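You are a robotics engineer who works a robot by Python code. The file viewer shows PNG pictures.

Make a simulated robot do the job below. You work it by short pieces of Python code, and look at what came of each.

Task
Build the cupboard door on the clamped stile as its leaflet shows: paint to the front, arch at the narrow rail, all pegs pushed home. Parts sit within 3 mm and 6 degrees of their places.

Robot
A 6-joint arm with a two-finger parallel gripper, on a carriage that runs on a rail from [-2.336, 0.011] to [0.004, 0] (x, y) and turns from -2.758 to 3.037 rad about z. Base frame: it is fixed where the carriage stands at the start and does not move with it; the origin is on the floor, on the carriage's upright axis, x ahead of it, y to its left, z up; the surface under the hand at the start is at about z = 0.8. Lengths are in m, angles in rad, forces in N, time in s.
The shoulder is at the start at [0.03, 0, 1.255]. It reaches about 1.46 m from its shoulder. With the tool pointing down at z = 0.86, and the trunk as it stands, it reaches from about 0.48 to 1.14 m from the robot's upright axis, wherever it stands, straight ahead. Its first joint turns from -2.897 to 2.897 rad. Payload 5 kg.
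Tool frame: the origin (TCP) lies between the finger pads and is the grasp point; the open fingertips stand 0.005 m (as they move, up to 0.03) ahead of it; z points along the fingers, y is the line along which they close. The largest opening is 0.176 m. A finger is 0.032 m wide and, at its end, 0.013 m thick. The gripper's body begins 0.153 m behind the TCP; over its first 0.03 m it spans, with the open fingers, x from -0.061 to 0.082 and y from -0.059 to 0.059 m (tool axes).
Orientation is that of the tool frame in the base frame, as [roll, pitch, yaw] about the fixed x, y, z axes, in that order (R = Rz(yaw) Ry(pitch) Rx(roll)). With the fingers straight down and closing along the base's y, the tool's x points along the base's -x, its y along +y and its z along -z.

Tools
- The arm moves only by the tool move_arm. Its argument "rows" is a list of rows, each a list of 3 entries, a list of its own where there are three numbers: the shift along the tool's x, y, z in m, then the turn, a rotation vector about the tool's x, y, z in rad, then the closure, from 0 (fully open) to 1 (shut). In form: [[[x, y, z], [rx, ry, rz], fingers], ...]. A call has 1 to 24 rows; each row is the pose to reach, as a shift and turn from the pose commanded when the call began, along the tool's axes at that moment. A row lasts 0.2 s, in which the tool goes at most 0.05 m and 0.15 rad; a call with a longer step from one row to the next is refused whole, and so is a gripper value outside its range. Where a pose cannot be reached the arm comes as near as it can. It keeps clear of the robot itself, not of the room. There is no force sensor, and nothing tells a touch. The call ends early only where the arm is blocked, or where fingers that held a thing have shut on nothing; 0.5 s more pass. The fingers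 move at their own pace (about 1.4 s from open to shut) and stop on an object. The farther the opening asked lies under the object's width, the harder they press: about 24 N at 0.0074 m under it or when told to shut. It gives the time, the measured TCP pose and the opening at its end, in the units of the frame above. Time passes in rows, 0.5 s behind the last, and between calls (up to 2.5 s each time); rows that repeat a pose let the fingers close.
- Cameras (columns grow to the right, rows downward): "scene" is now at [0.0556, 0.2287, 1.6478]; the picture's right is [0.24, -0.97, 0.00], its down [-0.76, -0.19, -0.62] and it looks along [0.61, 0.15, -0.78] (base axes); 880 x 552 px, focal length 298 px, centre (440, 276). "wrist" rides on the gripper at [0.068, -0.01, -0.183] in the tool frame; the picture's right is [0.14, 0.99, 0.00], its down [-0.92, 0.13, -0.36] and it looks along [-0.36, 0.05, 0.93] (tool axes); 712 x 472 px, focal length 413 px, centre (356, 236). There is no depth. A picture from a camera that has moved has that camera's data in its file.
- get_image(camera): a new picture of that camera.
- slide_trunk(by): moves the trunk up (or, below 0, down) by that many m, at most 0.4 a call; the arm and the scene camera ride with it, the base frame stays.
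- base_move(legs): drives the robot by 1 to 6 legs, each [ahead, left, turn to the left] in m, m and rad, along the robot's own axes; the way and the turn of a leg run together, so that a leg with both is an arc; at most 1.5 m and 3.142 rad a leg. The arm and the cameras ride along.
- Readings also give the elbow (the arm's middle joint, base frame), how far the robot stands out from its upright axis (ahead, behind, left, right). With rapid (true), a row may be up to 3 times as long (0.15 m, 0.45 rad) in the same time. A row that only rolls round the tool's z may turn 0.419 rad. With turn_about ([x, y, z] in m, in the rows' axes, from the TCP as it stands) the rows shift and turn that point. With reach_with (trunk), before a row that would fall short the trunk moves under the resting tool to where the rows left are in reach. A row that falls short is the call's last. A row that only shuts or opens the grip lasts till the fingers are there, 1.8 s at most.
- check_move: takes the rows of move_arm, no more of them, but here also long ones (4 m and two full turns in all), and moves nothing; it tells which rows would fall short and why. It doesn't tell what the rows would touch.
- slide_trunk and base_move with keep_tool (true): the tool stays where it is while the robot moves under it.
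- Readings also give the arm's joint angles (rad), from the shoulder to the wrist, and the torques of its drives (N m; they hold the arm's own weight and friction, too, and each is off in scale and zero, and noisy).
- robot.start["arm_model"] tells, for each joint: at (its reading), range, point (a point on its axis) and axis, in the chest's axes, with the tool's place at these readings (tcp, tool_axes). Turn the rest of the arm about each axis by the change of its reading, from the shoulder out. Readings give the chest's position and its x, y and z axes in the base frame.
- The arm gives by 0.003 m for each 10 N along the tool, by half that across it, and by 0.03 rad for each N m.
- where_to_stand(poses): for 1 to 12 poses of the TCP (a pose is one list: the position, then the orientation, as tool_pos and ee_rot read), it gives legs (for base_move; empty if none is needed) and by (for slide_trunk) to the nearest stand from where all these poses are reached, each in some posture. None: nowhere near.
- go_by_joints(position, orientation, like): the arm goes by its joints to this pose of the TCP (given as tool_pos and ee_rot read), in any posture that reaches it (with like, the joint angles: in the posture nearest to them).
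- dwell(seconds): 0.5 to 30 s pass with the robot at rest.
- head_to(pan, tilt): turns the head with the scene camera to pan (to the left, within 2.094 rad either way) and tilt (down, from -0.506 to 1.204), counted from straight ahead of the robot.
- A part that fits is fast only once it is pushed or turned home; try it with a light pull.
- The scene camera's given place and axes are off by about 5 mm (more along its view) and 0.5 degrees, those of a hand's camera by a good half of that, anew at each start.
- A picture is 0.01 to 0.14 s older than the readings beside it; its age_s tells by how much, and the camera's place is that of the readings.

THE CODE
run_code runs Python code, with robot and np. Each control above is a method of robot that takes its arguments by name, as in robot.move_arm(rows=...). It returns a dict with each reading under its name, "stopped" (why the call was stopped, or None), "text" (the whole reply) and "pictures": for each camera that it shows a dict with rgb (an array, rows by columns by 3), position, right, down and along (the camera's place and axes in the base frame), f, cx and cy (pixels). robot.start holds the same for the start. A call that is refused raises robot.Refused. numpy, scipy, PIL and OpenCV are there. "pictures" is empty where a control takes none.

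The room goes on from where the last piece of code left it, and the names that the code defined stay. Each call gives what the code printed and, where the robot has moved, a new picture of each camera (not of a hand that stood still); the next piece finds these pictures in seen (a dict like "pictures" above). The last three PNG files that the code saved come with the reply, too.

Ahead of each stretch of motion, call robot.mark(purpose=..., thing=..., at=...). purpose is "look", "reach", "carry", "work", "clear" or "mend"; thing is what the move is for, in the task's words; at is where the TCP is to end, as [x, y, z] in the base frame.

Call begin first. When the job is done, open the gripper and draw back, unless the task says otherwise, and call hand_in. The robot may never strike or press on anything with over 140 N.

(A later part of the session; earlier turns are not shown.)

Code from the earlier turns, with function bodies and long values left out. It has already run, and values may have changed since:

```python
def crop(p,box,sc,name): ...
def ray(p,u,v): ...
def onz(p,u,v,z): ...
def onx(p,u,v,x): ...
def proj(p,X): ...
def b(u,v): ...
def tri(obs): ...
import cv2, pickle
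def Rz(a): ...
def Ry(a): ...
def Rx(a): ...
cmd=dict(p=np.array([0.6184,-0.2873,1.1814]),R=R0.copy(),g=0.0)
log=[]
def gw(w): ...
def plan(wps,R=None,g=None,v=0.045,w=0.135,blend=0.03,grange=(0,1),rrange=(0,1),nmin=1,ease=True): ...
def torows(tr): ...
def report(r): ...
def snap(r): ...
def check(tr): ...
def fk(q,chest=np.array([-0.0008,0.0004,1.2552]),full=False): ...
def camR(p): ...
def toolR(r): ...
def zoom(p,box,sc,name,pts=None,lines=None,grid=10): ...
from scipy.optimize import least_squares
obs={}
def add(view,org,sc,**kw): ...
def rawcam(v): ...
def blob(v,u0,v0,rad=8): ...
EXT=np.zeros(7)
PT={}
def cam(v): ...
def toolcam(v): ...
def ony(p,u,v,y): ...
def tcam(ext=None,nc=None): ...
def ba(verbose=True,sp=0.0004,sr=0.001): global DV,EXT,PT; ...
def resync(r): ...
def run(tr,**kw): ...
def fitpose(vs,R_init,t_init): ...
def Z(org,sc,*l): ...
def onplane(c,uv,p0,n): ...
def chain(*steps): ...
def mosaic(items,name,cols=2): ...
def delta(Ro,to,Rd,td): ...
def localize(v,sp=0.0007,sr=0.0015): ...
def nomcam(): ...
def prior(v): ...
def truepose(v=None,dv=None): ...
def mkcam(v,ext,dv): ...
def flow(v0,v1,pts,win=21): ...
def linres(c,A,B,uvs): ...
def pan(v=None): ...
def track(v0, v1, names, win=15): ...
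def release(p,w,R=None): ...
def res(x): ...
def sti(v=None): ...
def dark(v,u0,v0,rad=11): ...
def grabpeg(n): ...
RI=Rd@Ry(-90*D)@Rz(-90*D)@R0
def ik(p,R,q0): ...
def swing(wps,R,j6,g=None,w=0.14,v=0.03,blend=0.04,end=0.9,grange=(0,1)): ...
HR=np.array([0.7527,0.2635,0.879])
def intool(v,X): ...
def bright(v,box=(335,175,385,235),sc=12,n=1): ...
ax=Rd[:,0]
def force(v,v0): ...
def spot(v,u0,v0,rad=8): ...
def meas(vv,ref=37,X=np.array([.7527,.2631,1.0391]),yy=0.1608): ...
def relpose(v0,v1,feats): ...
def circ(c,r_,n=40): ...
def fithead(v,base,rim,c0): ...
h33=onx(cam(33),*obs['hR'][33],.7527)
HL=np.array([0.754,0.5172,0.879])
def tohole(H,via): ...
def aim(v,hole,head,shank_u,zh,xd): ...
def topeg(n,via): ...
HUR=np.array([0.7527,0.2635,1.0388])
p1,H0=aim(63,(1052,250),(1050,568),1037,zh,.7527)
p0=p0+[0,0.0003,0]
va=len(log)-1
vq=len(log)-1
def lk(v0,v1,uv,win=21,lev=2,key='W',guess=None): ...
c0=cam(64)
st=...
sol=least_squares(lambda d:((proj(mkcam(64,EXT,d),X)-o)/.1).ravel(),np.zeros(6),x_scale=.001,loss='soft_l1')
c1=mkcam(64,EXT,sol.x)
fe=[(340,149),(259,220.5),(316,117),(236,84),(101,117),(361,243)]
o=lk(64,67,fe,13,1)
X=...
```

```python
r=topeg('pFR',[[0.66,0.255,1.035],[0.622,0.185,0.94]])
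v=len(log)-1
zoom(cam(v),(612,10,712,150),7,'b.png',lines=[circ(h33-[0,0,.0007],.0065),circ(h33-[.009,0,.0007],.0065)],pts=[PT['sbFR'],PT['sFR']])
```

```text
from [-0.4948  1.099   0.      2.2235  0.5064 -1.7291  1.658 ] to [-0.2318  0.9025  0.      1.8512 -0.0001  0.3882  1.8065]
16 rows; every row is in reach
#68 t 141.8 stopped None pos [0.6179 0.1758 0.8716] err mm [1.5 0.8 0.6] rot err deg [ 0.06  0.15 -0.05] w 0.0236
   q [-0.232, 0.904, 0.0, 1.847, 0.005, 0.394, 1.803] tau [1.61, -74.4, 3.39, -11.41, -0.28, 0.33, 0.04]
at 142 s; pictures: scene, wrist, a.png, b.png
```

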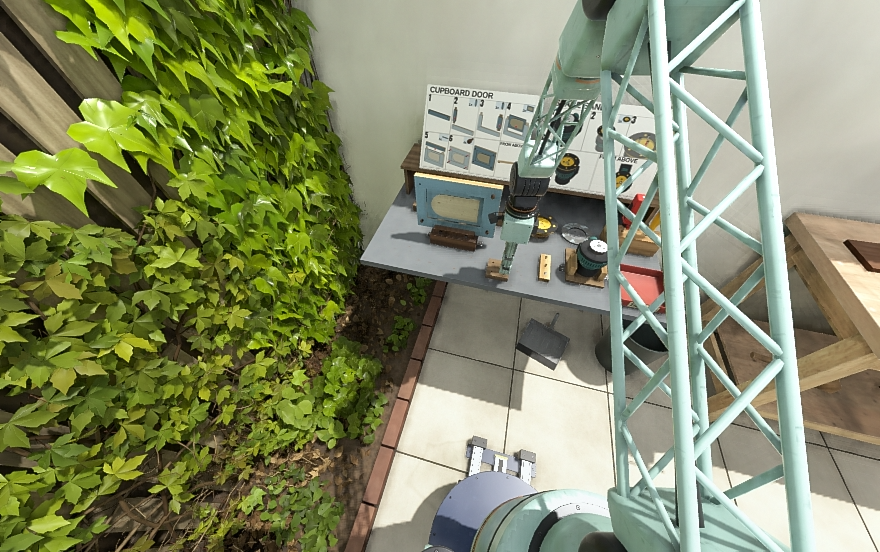

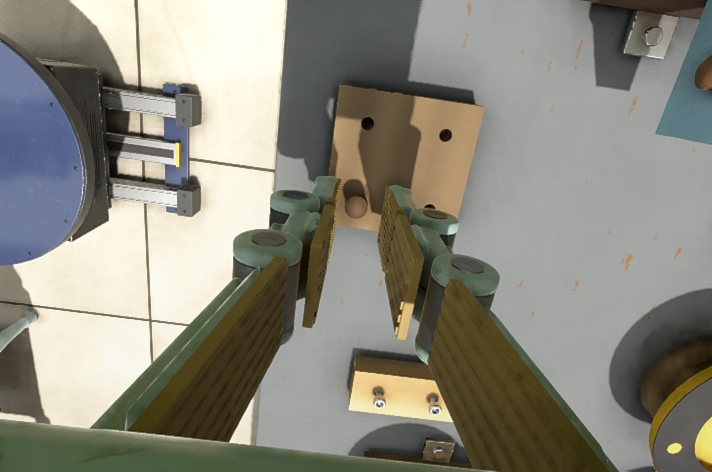

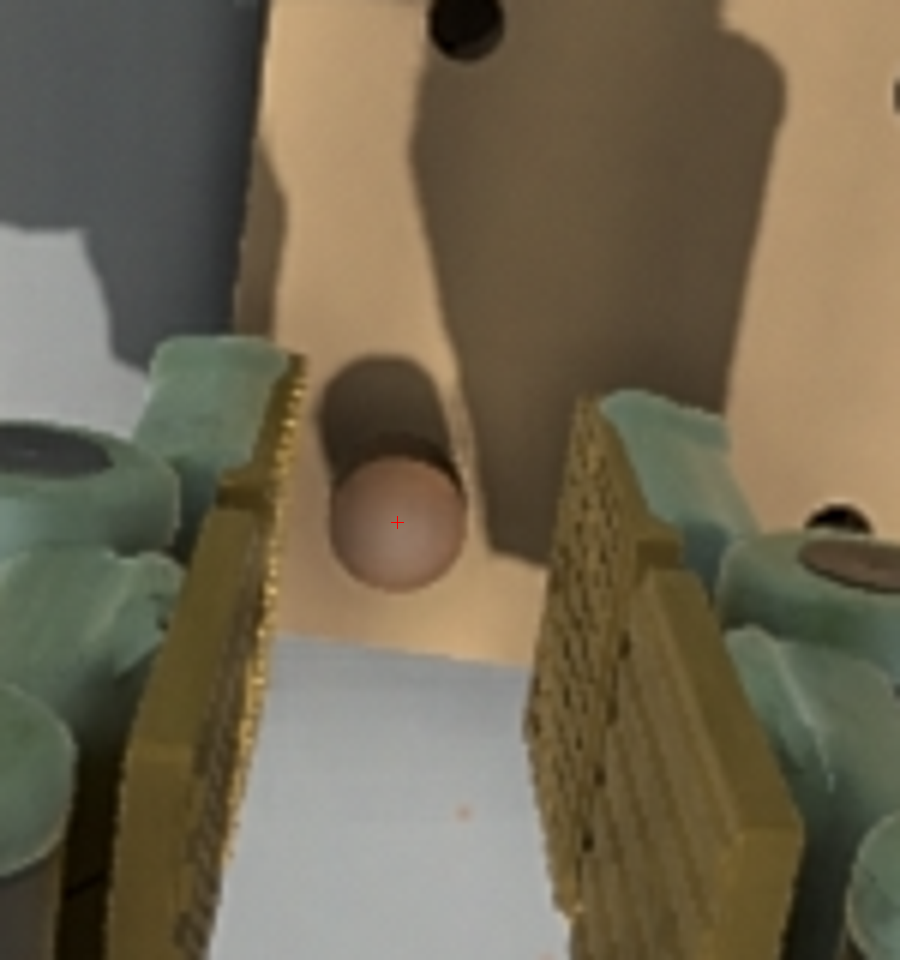

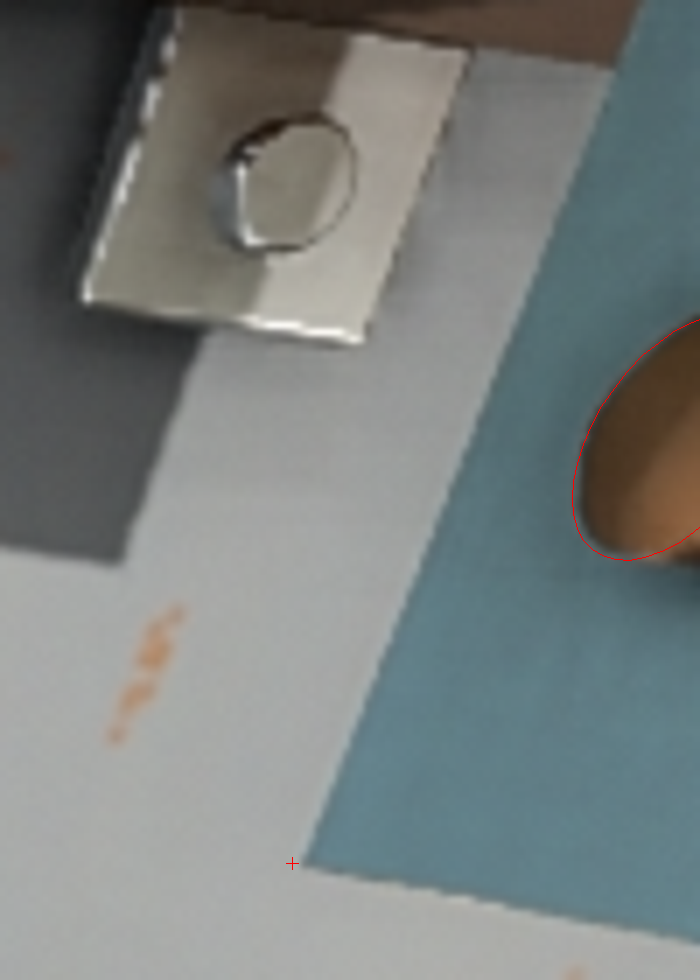

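```python
add(68,(290,120),6,pFR=(398,524));add(68,(612,10),7,sbFR=(301,865));obs['dot3'][68]=blob(68,674,448,12);localize(68)
HUL=np.array([0.7542,0.5178,1.0392])
grabpeg('pFR');zh=truepose()[0][2]-0.8348;print(zh)
robot.mark(purpose='carry',thing='peg',at=(HUL-ax*.03).tolist())
r=tohole(HUL,[[0.655,0.49,1.04]])
```

```text
dv [-0.0001 -0.     -0.0006 -0.0003  0.0003  0.    ] res px [-0.1 -0.1  0.1  0.  -0.   0. ]
#69 t 143.2 stopped None pos [0.6162 0.1751 0.8562] err mm [ 1.2  0.5 -0.3] rot err deg [ 0.12  0.15 -0.05] w 0.0126
   q [-0.232, 0.922, 0.0, 1.85, 0.005, 0.372, 1.801] tau [0.83, -73.76, 1.87, -11.18, -0.33, 0.4, 0.13]
0.022268945386680672
from [-0.2316  0.8844 -0.      1.8567 -0.0001  0.4008  1.8063] to [-0.824   1.1157  0.      1.9009  0.8326 -1.4862  1.4783]
22 rows; every row is in reach
#70 t 148.2 stopped None pos [0.6934 0.5164 1.041 ] err mm [ 1.2 -1.7  1.8] rot err deg [ 0.17 -0.33 -0.06] w 0.0126
   q [-0.824, 1.115, 0.0, 1.902, 0.833, -1.491, 1.484] tau [2.07, -78.88, 3.98, -8.48, -0.48, -3.11, 0.01]
at 148 s; pictures: scene, wrist, a.png
```

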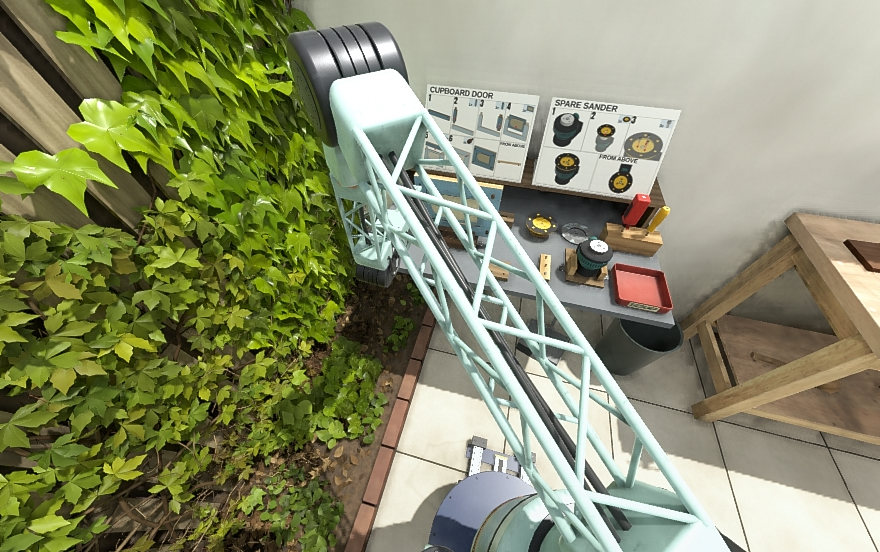

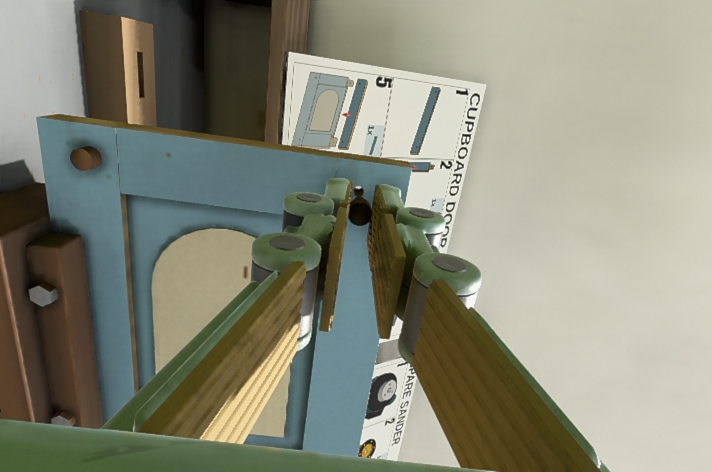

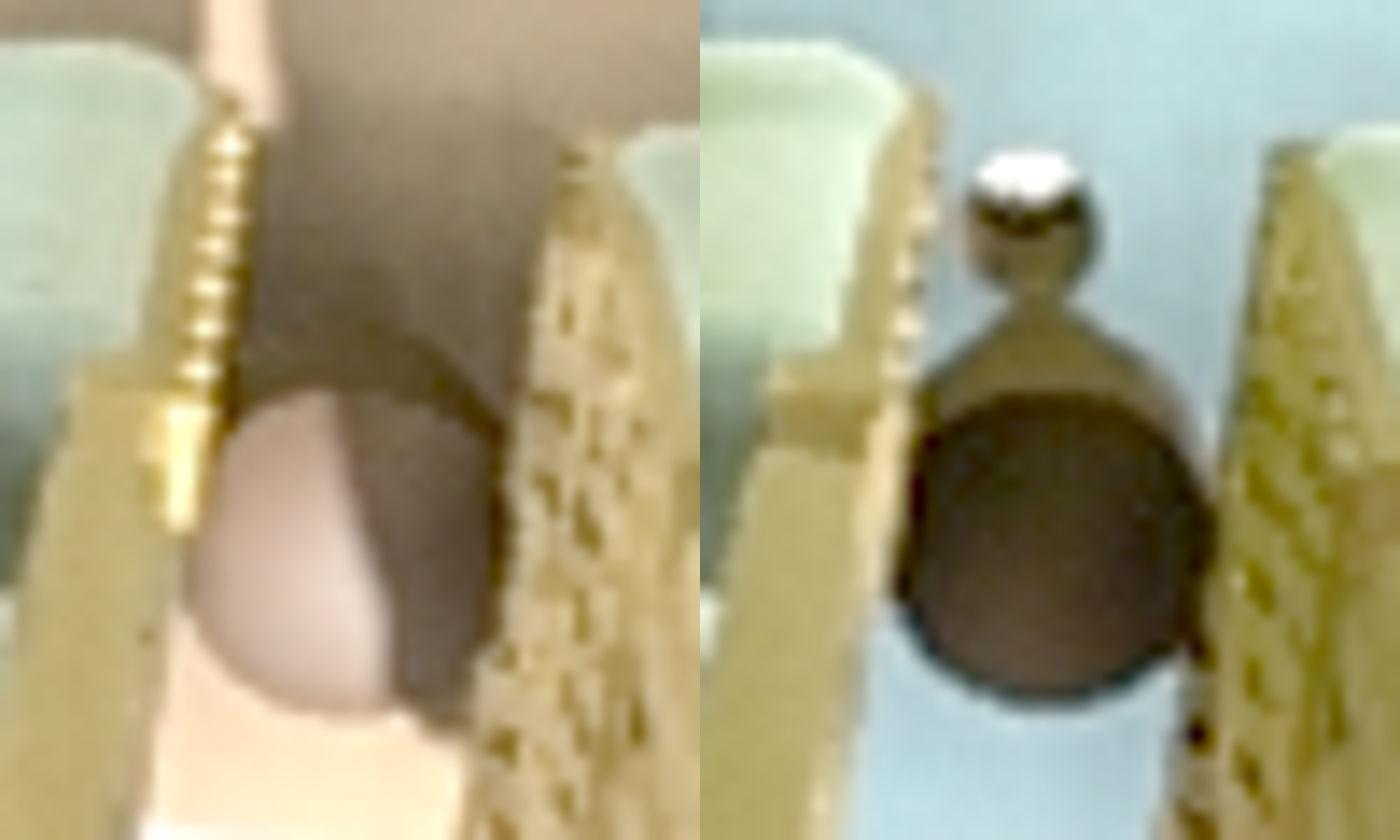

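```python
p1,H0=aim(70,(1032,222),(1052,550),1042,zh,.7542)
p0=cmd['p']+(p1-cmd['p'])*[1,.25,1]
robot.mark(purpose='work',thing='peg',at=(p0+ax*H0).tolist())
r=run([(p0+ax*d,RI,1.) for d in(.004,.008)]);vf=len(log)-1
mosaic([(bright(vv),(335,175,385,235),14) for vv in(vf-1,vf)],'a.png')
```

```text
hole [ 0.0023 -0.0005  0.0618] head [0.0004 0.0005 0.0223] shank y 0.0001 lat [ 0.      0.0019 -0.0005] home 0.030334317420071262
#71 t 149.2 stopped None pos [0.7016 0.5171 1.0385] err mm [ 1.4 -1.4 -0.2] rot err deg [ 0.4  -0.11 -0.06] w 0.0126
   q [-0.817, 1.119, 0.0, 1.887, 0.826, -1.48, 1.475] tau [1.12, -79.18, 2.7, -8.93, -0.66, -3.21, 0.13]
at 149 s; pictures: scene, wrist, a.png
```

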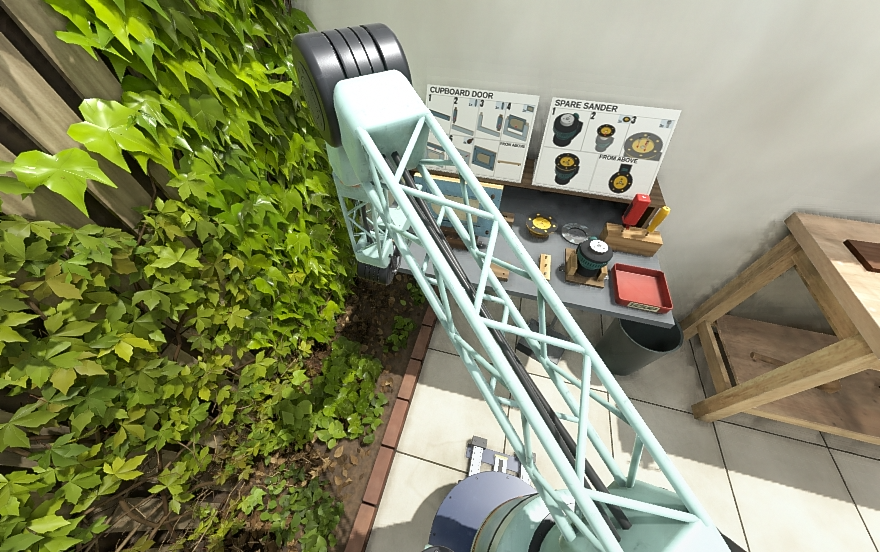

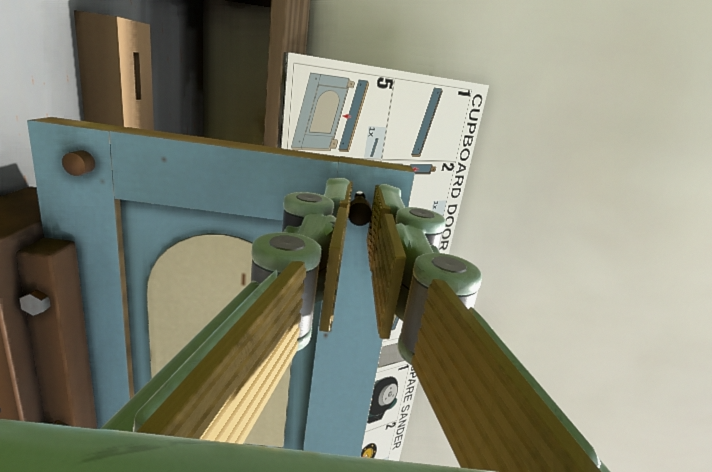

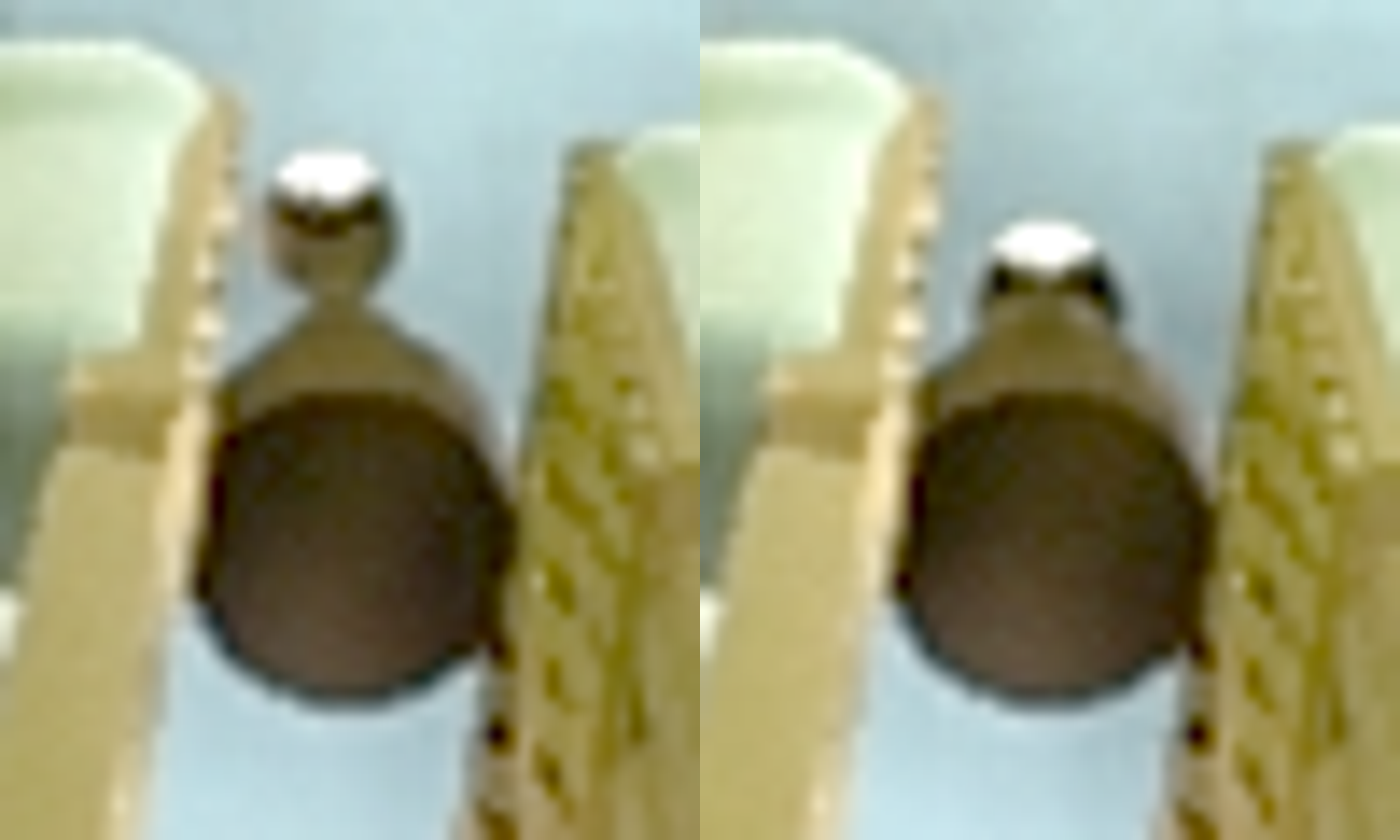

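```python
p1,H1=aim(71,(1049,293),(1052,550),1043,zh,.7542)
p0=p0+(p1-cmd['p'])*[1,.5,1]
r=run([(p0+ax*d,RI,1.) for d in(.011,.014,.018,.022,.026,H0,H0+.003,H0+.006,H0+.008)]);va=len(log)-1;print(force(va,71),truepose()[0])
mosaic([(bright(vv),(335,175,385,235),14) for vv in(66,va)],'a.png')
```

```text
hole [0.0015 0.0004 0.0537] head [0.0004 0.0005 0.0223] shank y 0.0002 lat [0.     0.0011 0.0002] home 0.022222139190359265
#72 t 151.2 stopped None pos [0.7295 0.5187 1.0402] err mm [-1.  -0.2  1.3] rot err deg [ 0.23 -0.05 -0.23] w 0.0126
   q [-0.789, 1.126, 0.0, 1.838, 0.805, -1.447, 1.447] tau [2.19, -79.48, 1.71, -11.13, -1.02, -2.93, 0.27]
[ 4.9  1.4 -0.6] [0.7286 0.5185 1.0392]
at 151 s; pictures: scene, wrist, a.png
```

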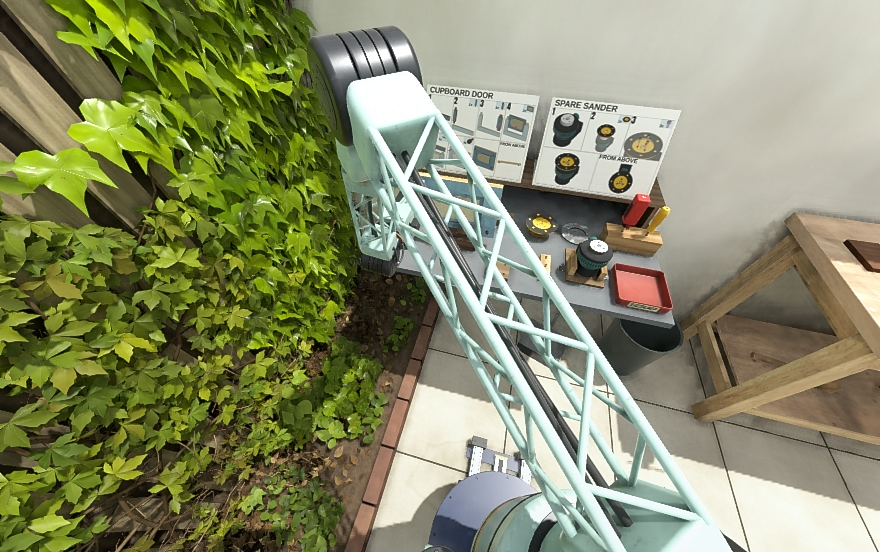

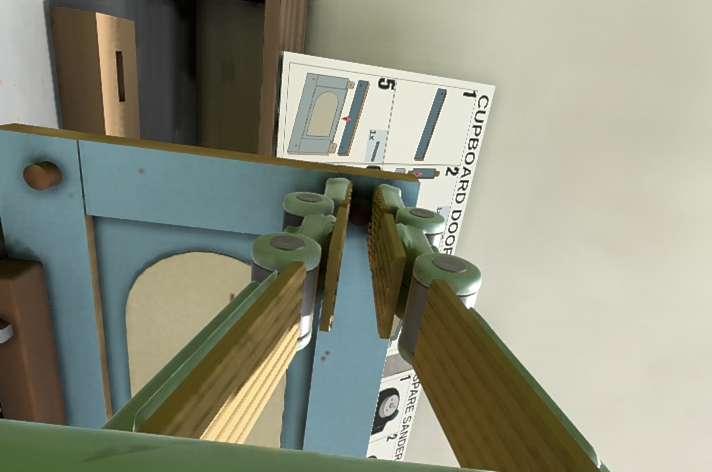

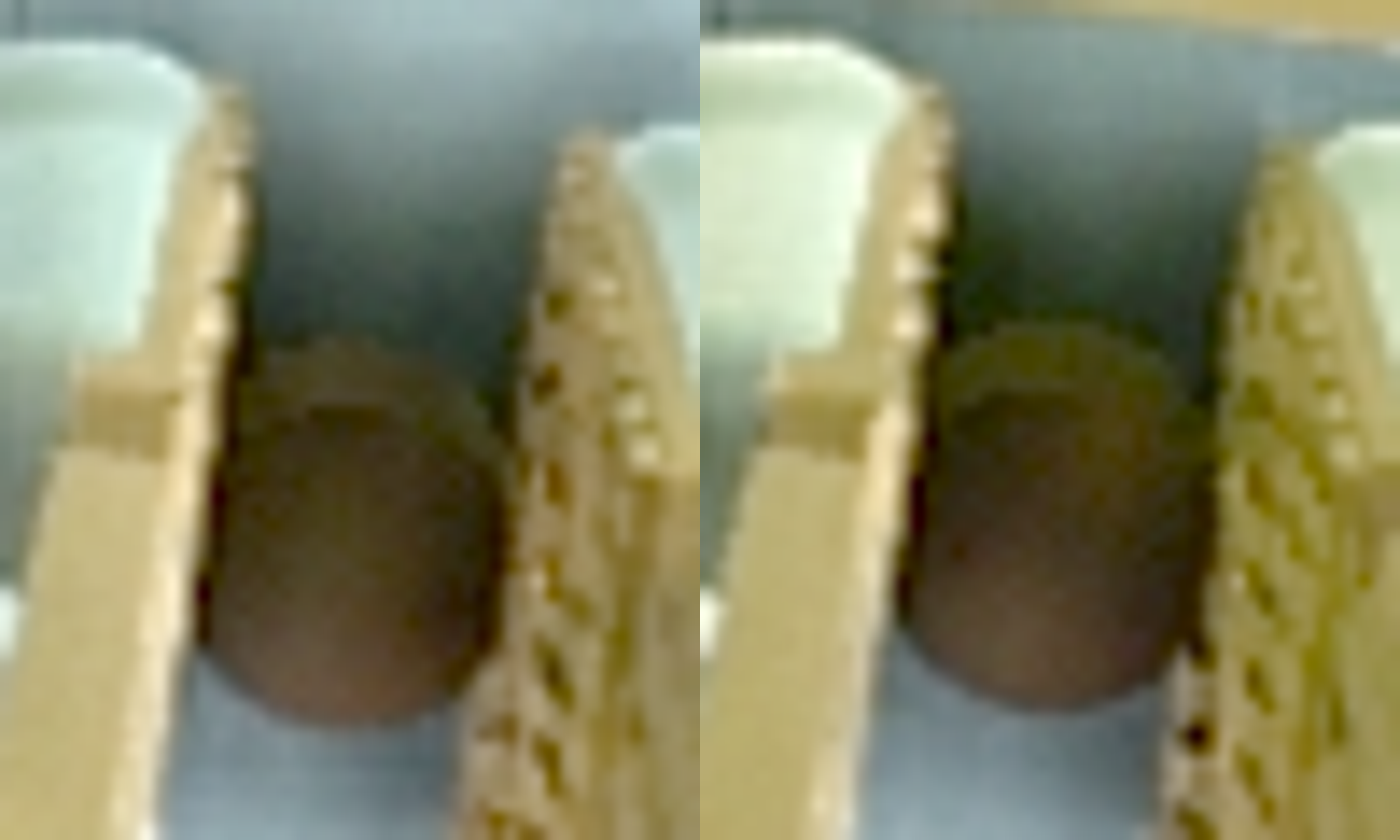

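```python
r=run([(p0+ax*(H0+.0098),RI,1.)]);va=len(log)-1;print(force(va,71),truepose()[0])
robot.mark(purpose='clear',thing='peg',at=[0.60,0.49,1.2])
release(p0+ax*(H0+.007),0.024)
a=[(p0+ax*(H0+d),RI,cmd['g']) for d in(.004,.001,-.002,-.008,-.018)]
sv=dict(cmd);cmd.update(p=a[-1][0]);b_=plan([[0.66,0.515,1.06],[0.60,0.49,1.2]],g=0.0,v=0.035);cmd.update(sv)
check(a+b_);r=run(a+b_);v=len(log)-1
crop(log[-1]['W'],(0,0,712,472),2,'a.png')
print([proj(cam(v),H) for H in(HL,HR,HUL,HUR)])
```

```text
#73 t 151.6 stopped None pos [0.7298 0.5188 1.0401] err mm [-2.5 -0.1  1.2] rot err deg [ 0.23 -0.16 -0.23] w 0.0126
   q [-0.789, 1.127, 0.0, 1.836, 0.805, -1.449, 1.447] tau [3.14, -79.62, 3.05, -11.59, -1.21, -2.22, 0.1]
[ 8.   2.2 -2.4] [0.7295 0.5191 1.04  ]
release None 0.024
12 rows; every row is in reach
#74 t 155.1 stopped None pos [0.6011 0.4898 1.2015] err mm [ 1.1 -0.2  1.5] rot err deg [-0.06  0.01  0.05] w 0.1763
   q [-0.902, 0.831, 0.0, 2.162, 0.909, -1.48, 1.454] tau [0.71, -68.52, 2.13, -8.57, -0.59, -3.11, 0.03]
[array([[-55.1116,  68.8124]]), array([[  0.5401, 345.1915]]), array([[158.4283,  99.43  ]]), array([[165.5063, 364.5112]])]
at 155 s; pictures: scene, wrist, a.png
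```

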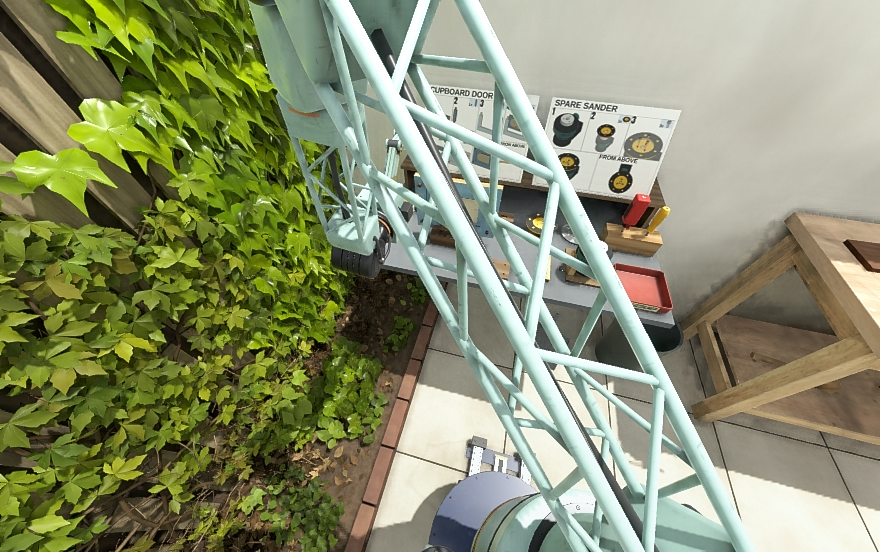

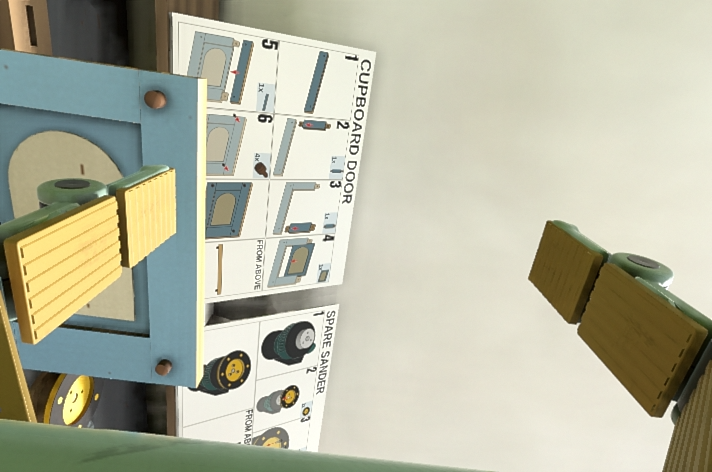

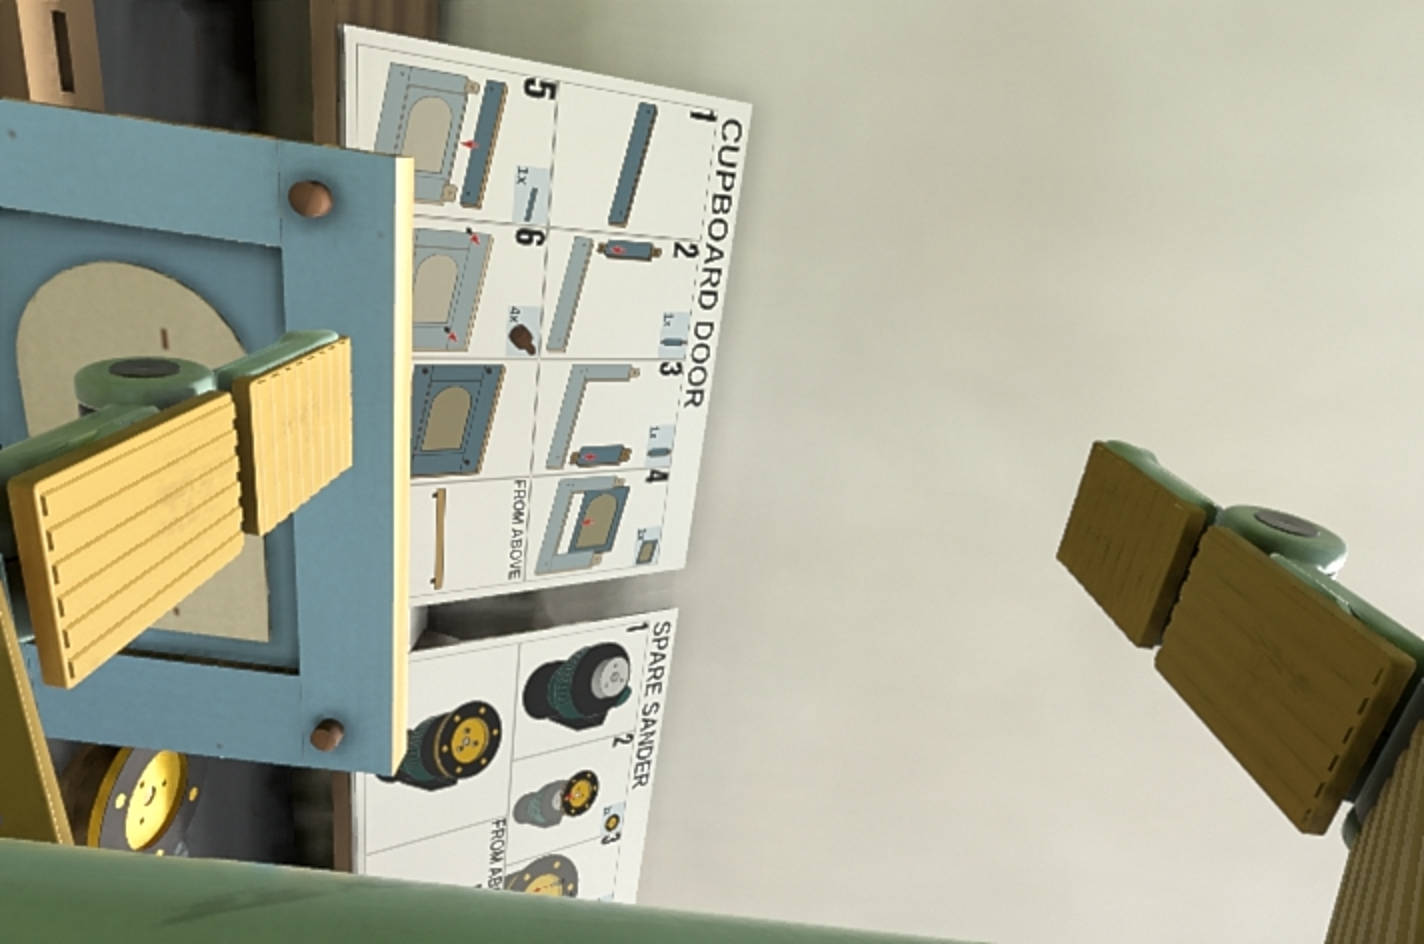

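```python
c=cam(74)
def heads(H): return [circ(H,.0065),circ(H-[.009,0,0],.0065)]
HULn=np.array([.7542,.5172,1.0388]);HURn=np.array([.7527,.264,1.0388])
out=[[[.7543,.537,.894],[.7543,.537,1.0688],[.7526,.237,1.0688],[.7526,.237,.894]],[[.7543,.537,1.0238],[.7526,.237,1.0238]]]
m=mosaic([(c,(125,60,215,135),8,None,heads(HULn)+out),(c,(125,325,215,400),8,None,heads(HURn)+out),(cam(72),(0,120,120,220),6,None,heads(HL)),(c,(30,360,120,435),8,[PT['dot%d'%k] for k in range(6)])],'a.png')
mosaic([(log[vv]['S'],(410,165,510,240),7) for vv in(61,68,73,74)],'b.png')
```

```text
at 155 s; pictures: a.png, b.png
```

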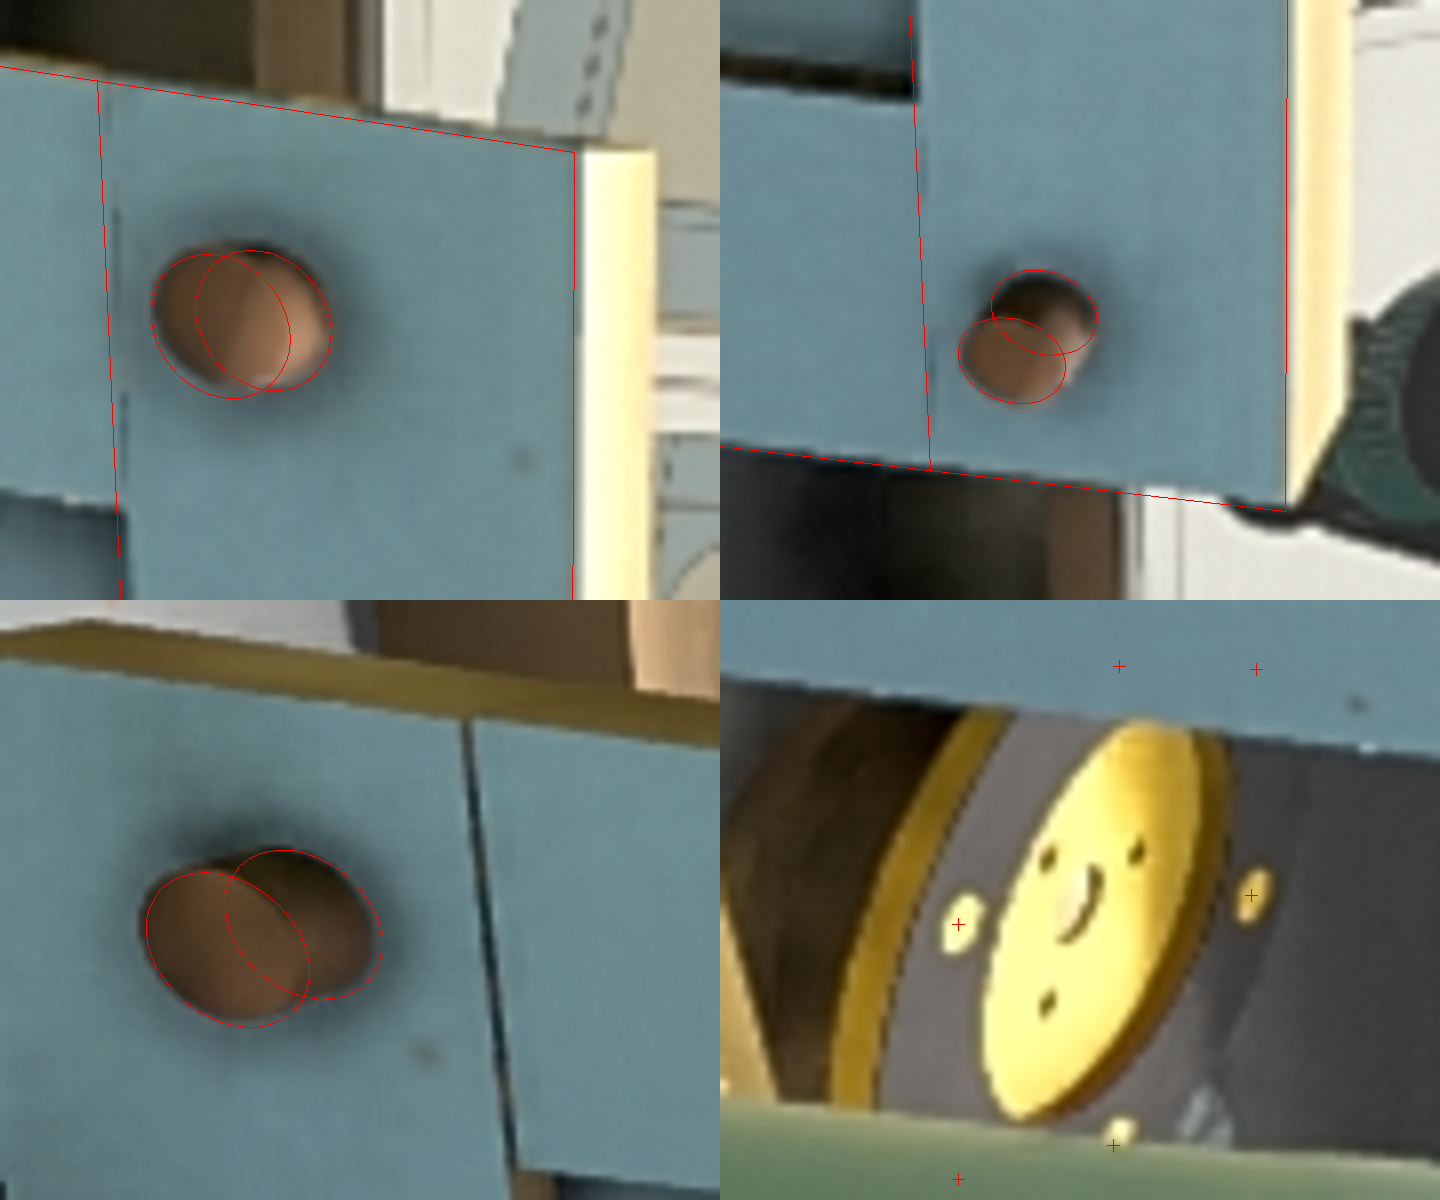

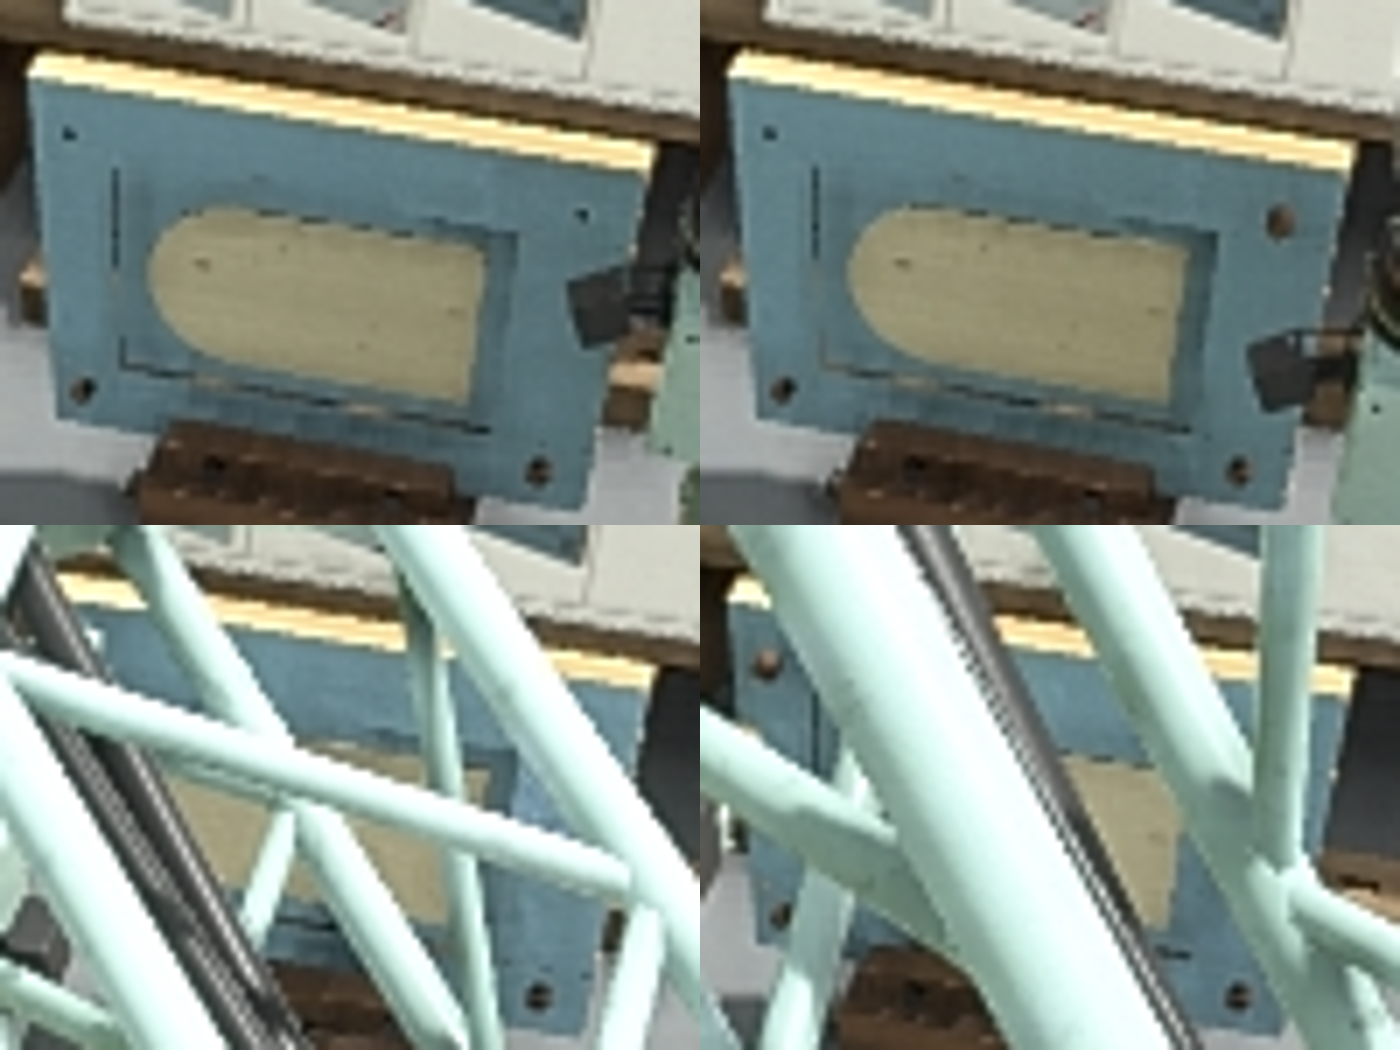

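```python
avg=np.mean([robot.get_image(camera='wrist')['pictures']['wrist']['rgb'].astype(float) for _ in range(3)],0)
from scipy.ndimage import map_coordinates
from scipy.spatial import ConvexHull
def outline(img,uv,rmax=22):
    ch=(img[...,0]-img[...,2])/(img.sum(-1)+30);P=[]
    for a in np.linspace(0,2*np.pi,40,endpoint=False):
        rr=np.arange(0,rmax,.05);val=map_coordinates(ch,[uv[1]-.5+rr*np.sin(a),uv[0]-.5+rr*np.cos(a)],order=1)
        k=np.argmax(val<-0.01);P.append(uv+rr[k]*np.array([np.cos(a),np.sin(a)]))
    return np.array(P)
def pegoff(c,img,H):
    P=outline(img,proj(c,H-[.0045,0,0])[0])
    def res(x):
        Q=proj(c,np.array(circ(H+[0,x[0],x[1]],.0065+x[2])+circ(H+[-.009,x[0],x[1]],.0065+x[2])));E=ConvexHull(Q).equations
        return (P@E[:,:2].T+E[:,2]).max(1)
    return (least_squares(res,[0,0,0],x_scale=.001,diff_step=None).x*1e3).round(2)
for nm,v,H,img in(('UL',74,HULn,avg),('UR',74,HURn,avg),('UR',67,HURn,None),('LL',60,HL,None),('LL',70,HL,None),('LR',67,HR,None),('LR',63,HR,None)):
    c=cam(v);d=H-c['position'];print(nm,v,'apparent dy,dz,dr mm',pegoff(c,c['rgb'].astype(float) if img is None else img,H),'per mm proud',(d[1:]/d[0]).round(2))
c=cam(74)
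print('left: joint, top',[onx(c,*uv,.7542) for uv in Z(*m[0],(121,330),(584,330),(584,148))])
print('right: joint, top',[onx(c,*uv,.7527) for uv in Z(*m[1],(931,370),(1292,370),(1291,509))])
print('67 joint',onx(cam(67),1084/3.2,100+200/3.2,.7527),onx(cam(67),347/3.2,100+210/3.2,.7527))
```

```text
UL 74 apparent dy,dz,dr mm [0.68 0.41 0.27] per mm proud [-0.12 -0.45]
UR 74 apparent dy,dz,dr mm [-0.78  0.26  0.05] per mm proud [-0.88 -0.45]
UR 67 apparent dy,dz,dr mm [0.57 0.88 0.19] per mm proud [-0.3   0.04]
LL 60 apparent dy,dz,dr mm [0.47 0.32 0.01] per mm proud [-0.3   0.04]
LL 70 apparent dy,dz,dr mm [1.36 0.95 0.11] per mm proud [-0.28 -0.62]
LR 67 apparent dy,dz,dr mm [0.33 0.87 0.07] per mm proud [-0.3  -0.65]
LR 63 apparent dy,dz,dr mm [ 1.03 -0.05  0.12] per mm proud [-0.28 -0.61]
left: joint, top [array([0.7542, 0.5144, 1.025 ]), array([0.7542, 0.5208, 1.0698]), array([0.7542, 0.5376, 1.0697])]
right: joint, top [array([0.7527, 0.253 , 1.0245]), array([0.7527, 0.2596, 1.0695]), array([0.7527, 0.2374, 1.0694])]
67 joint [0.7527 0.285  1.0251] [0.7527 0.2653 0.8957]
at 155 s; pictures: none, as the robot has not moved
```

Request:
hand_in()

```text
Handed in.
```

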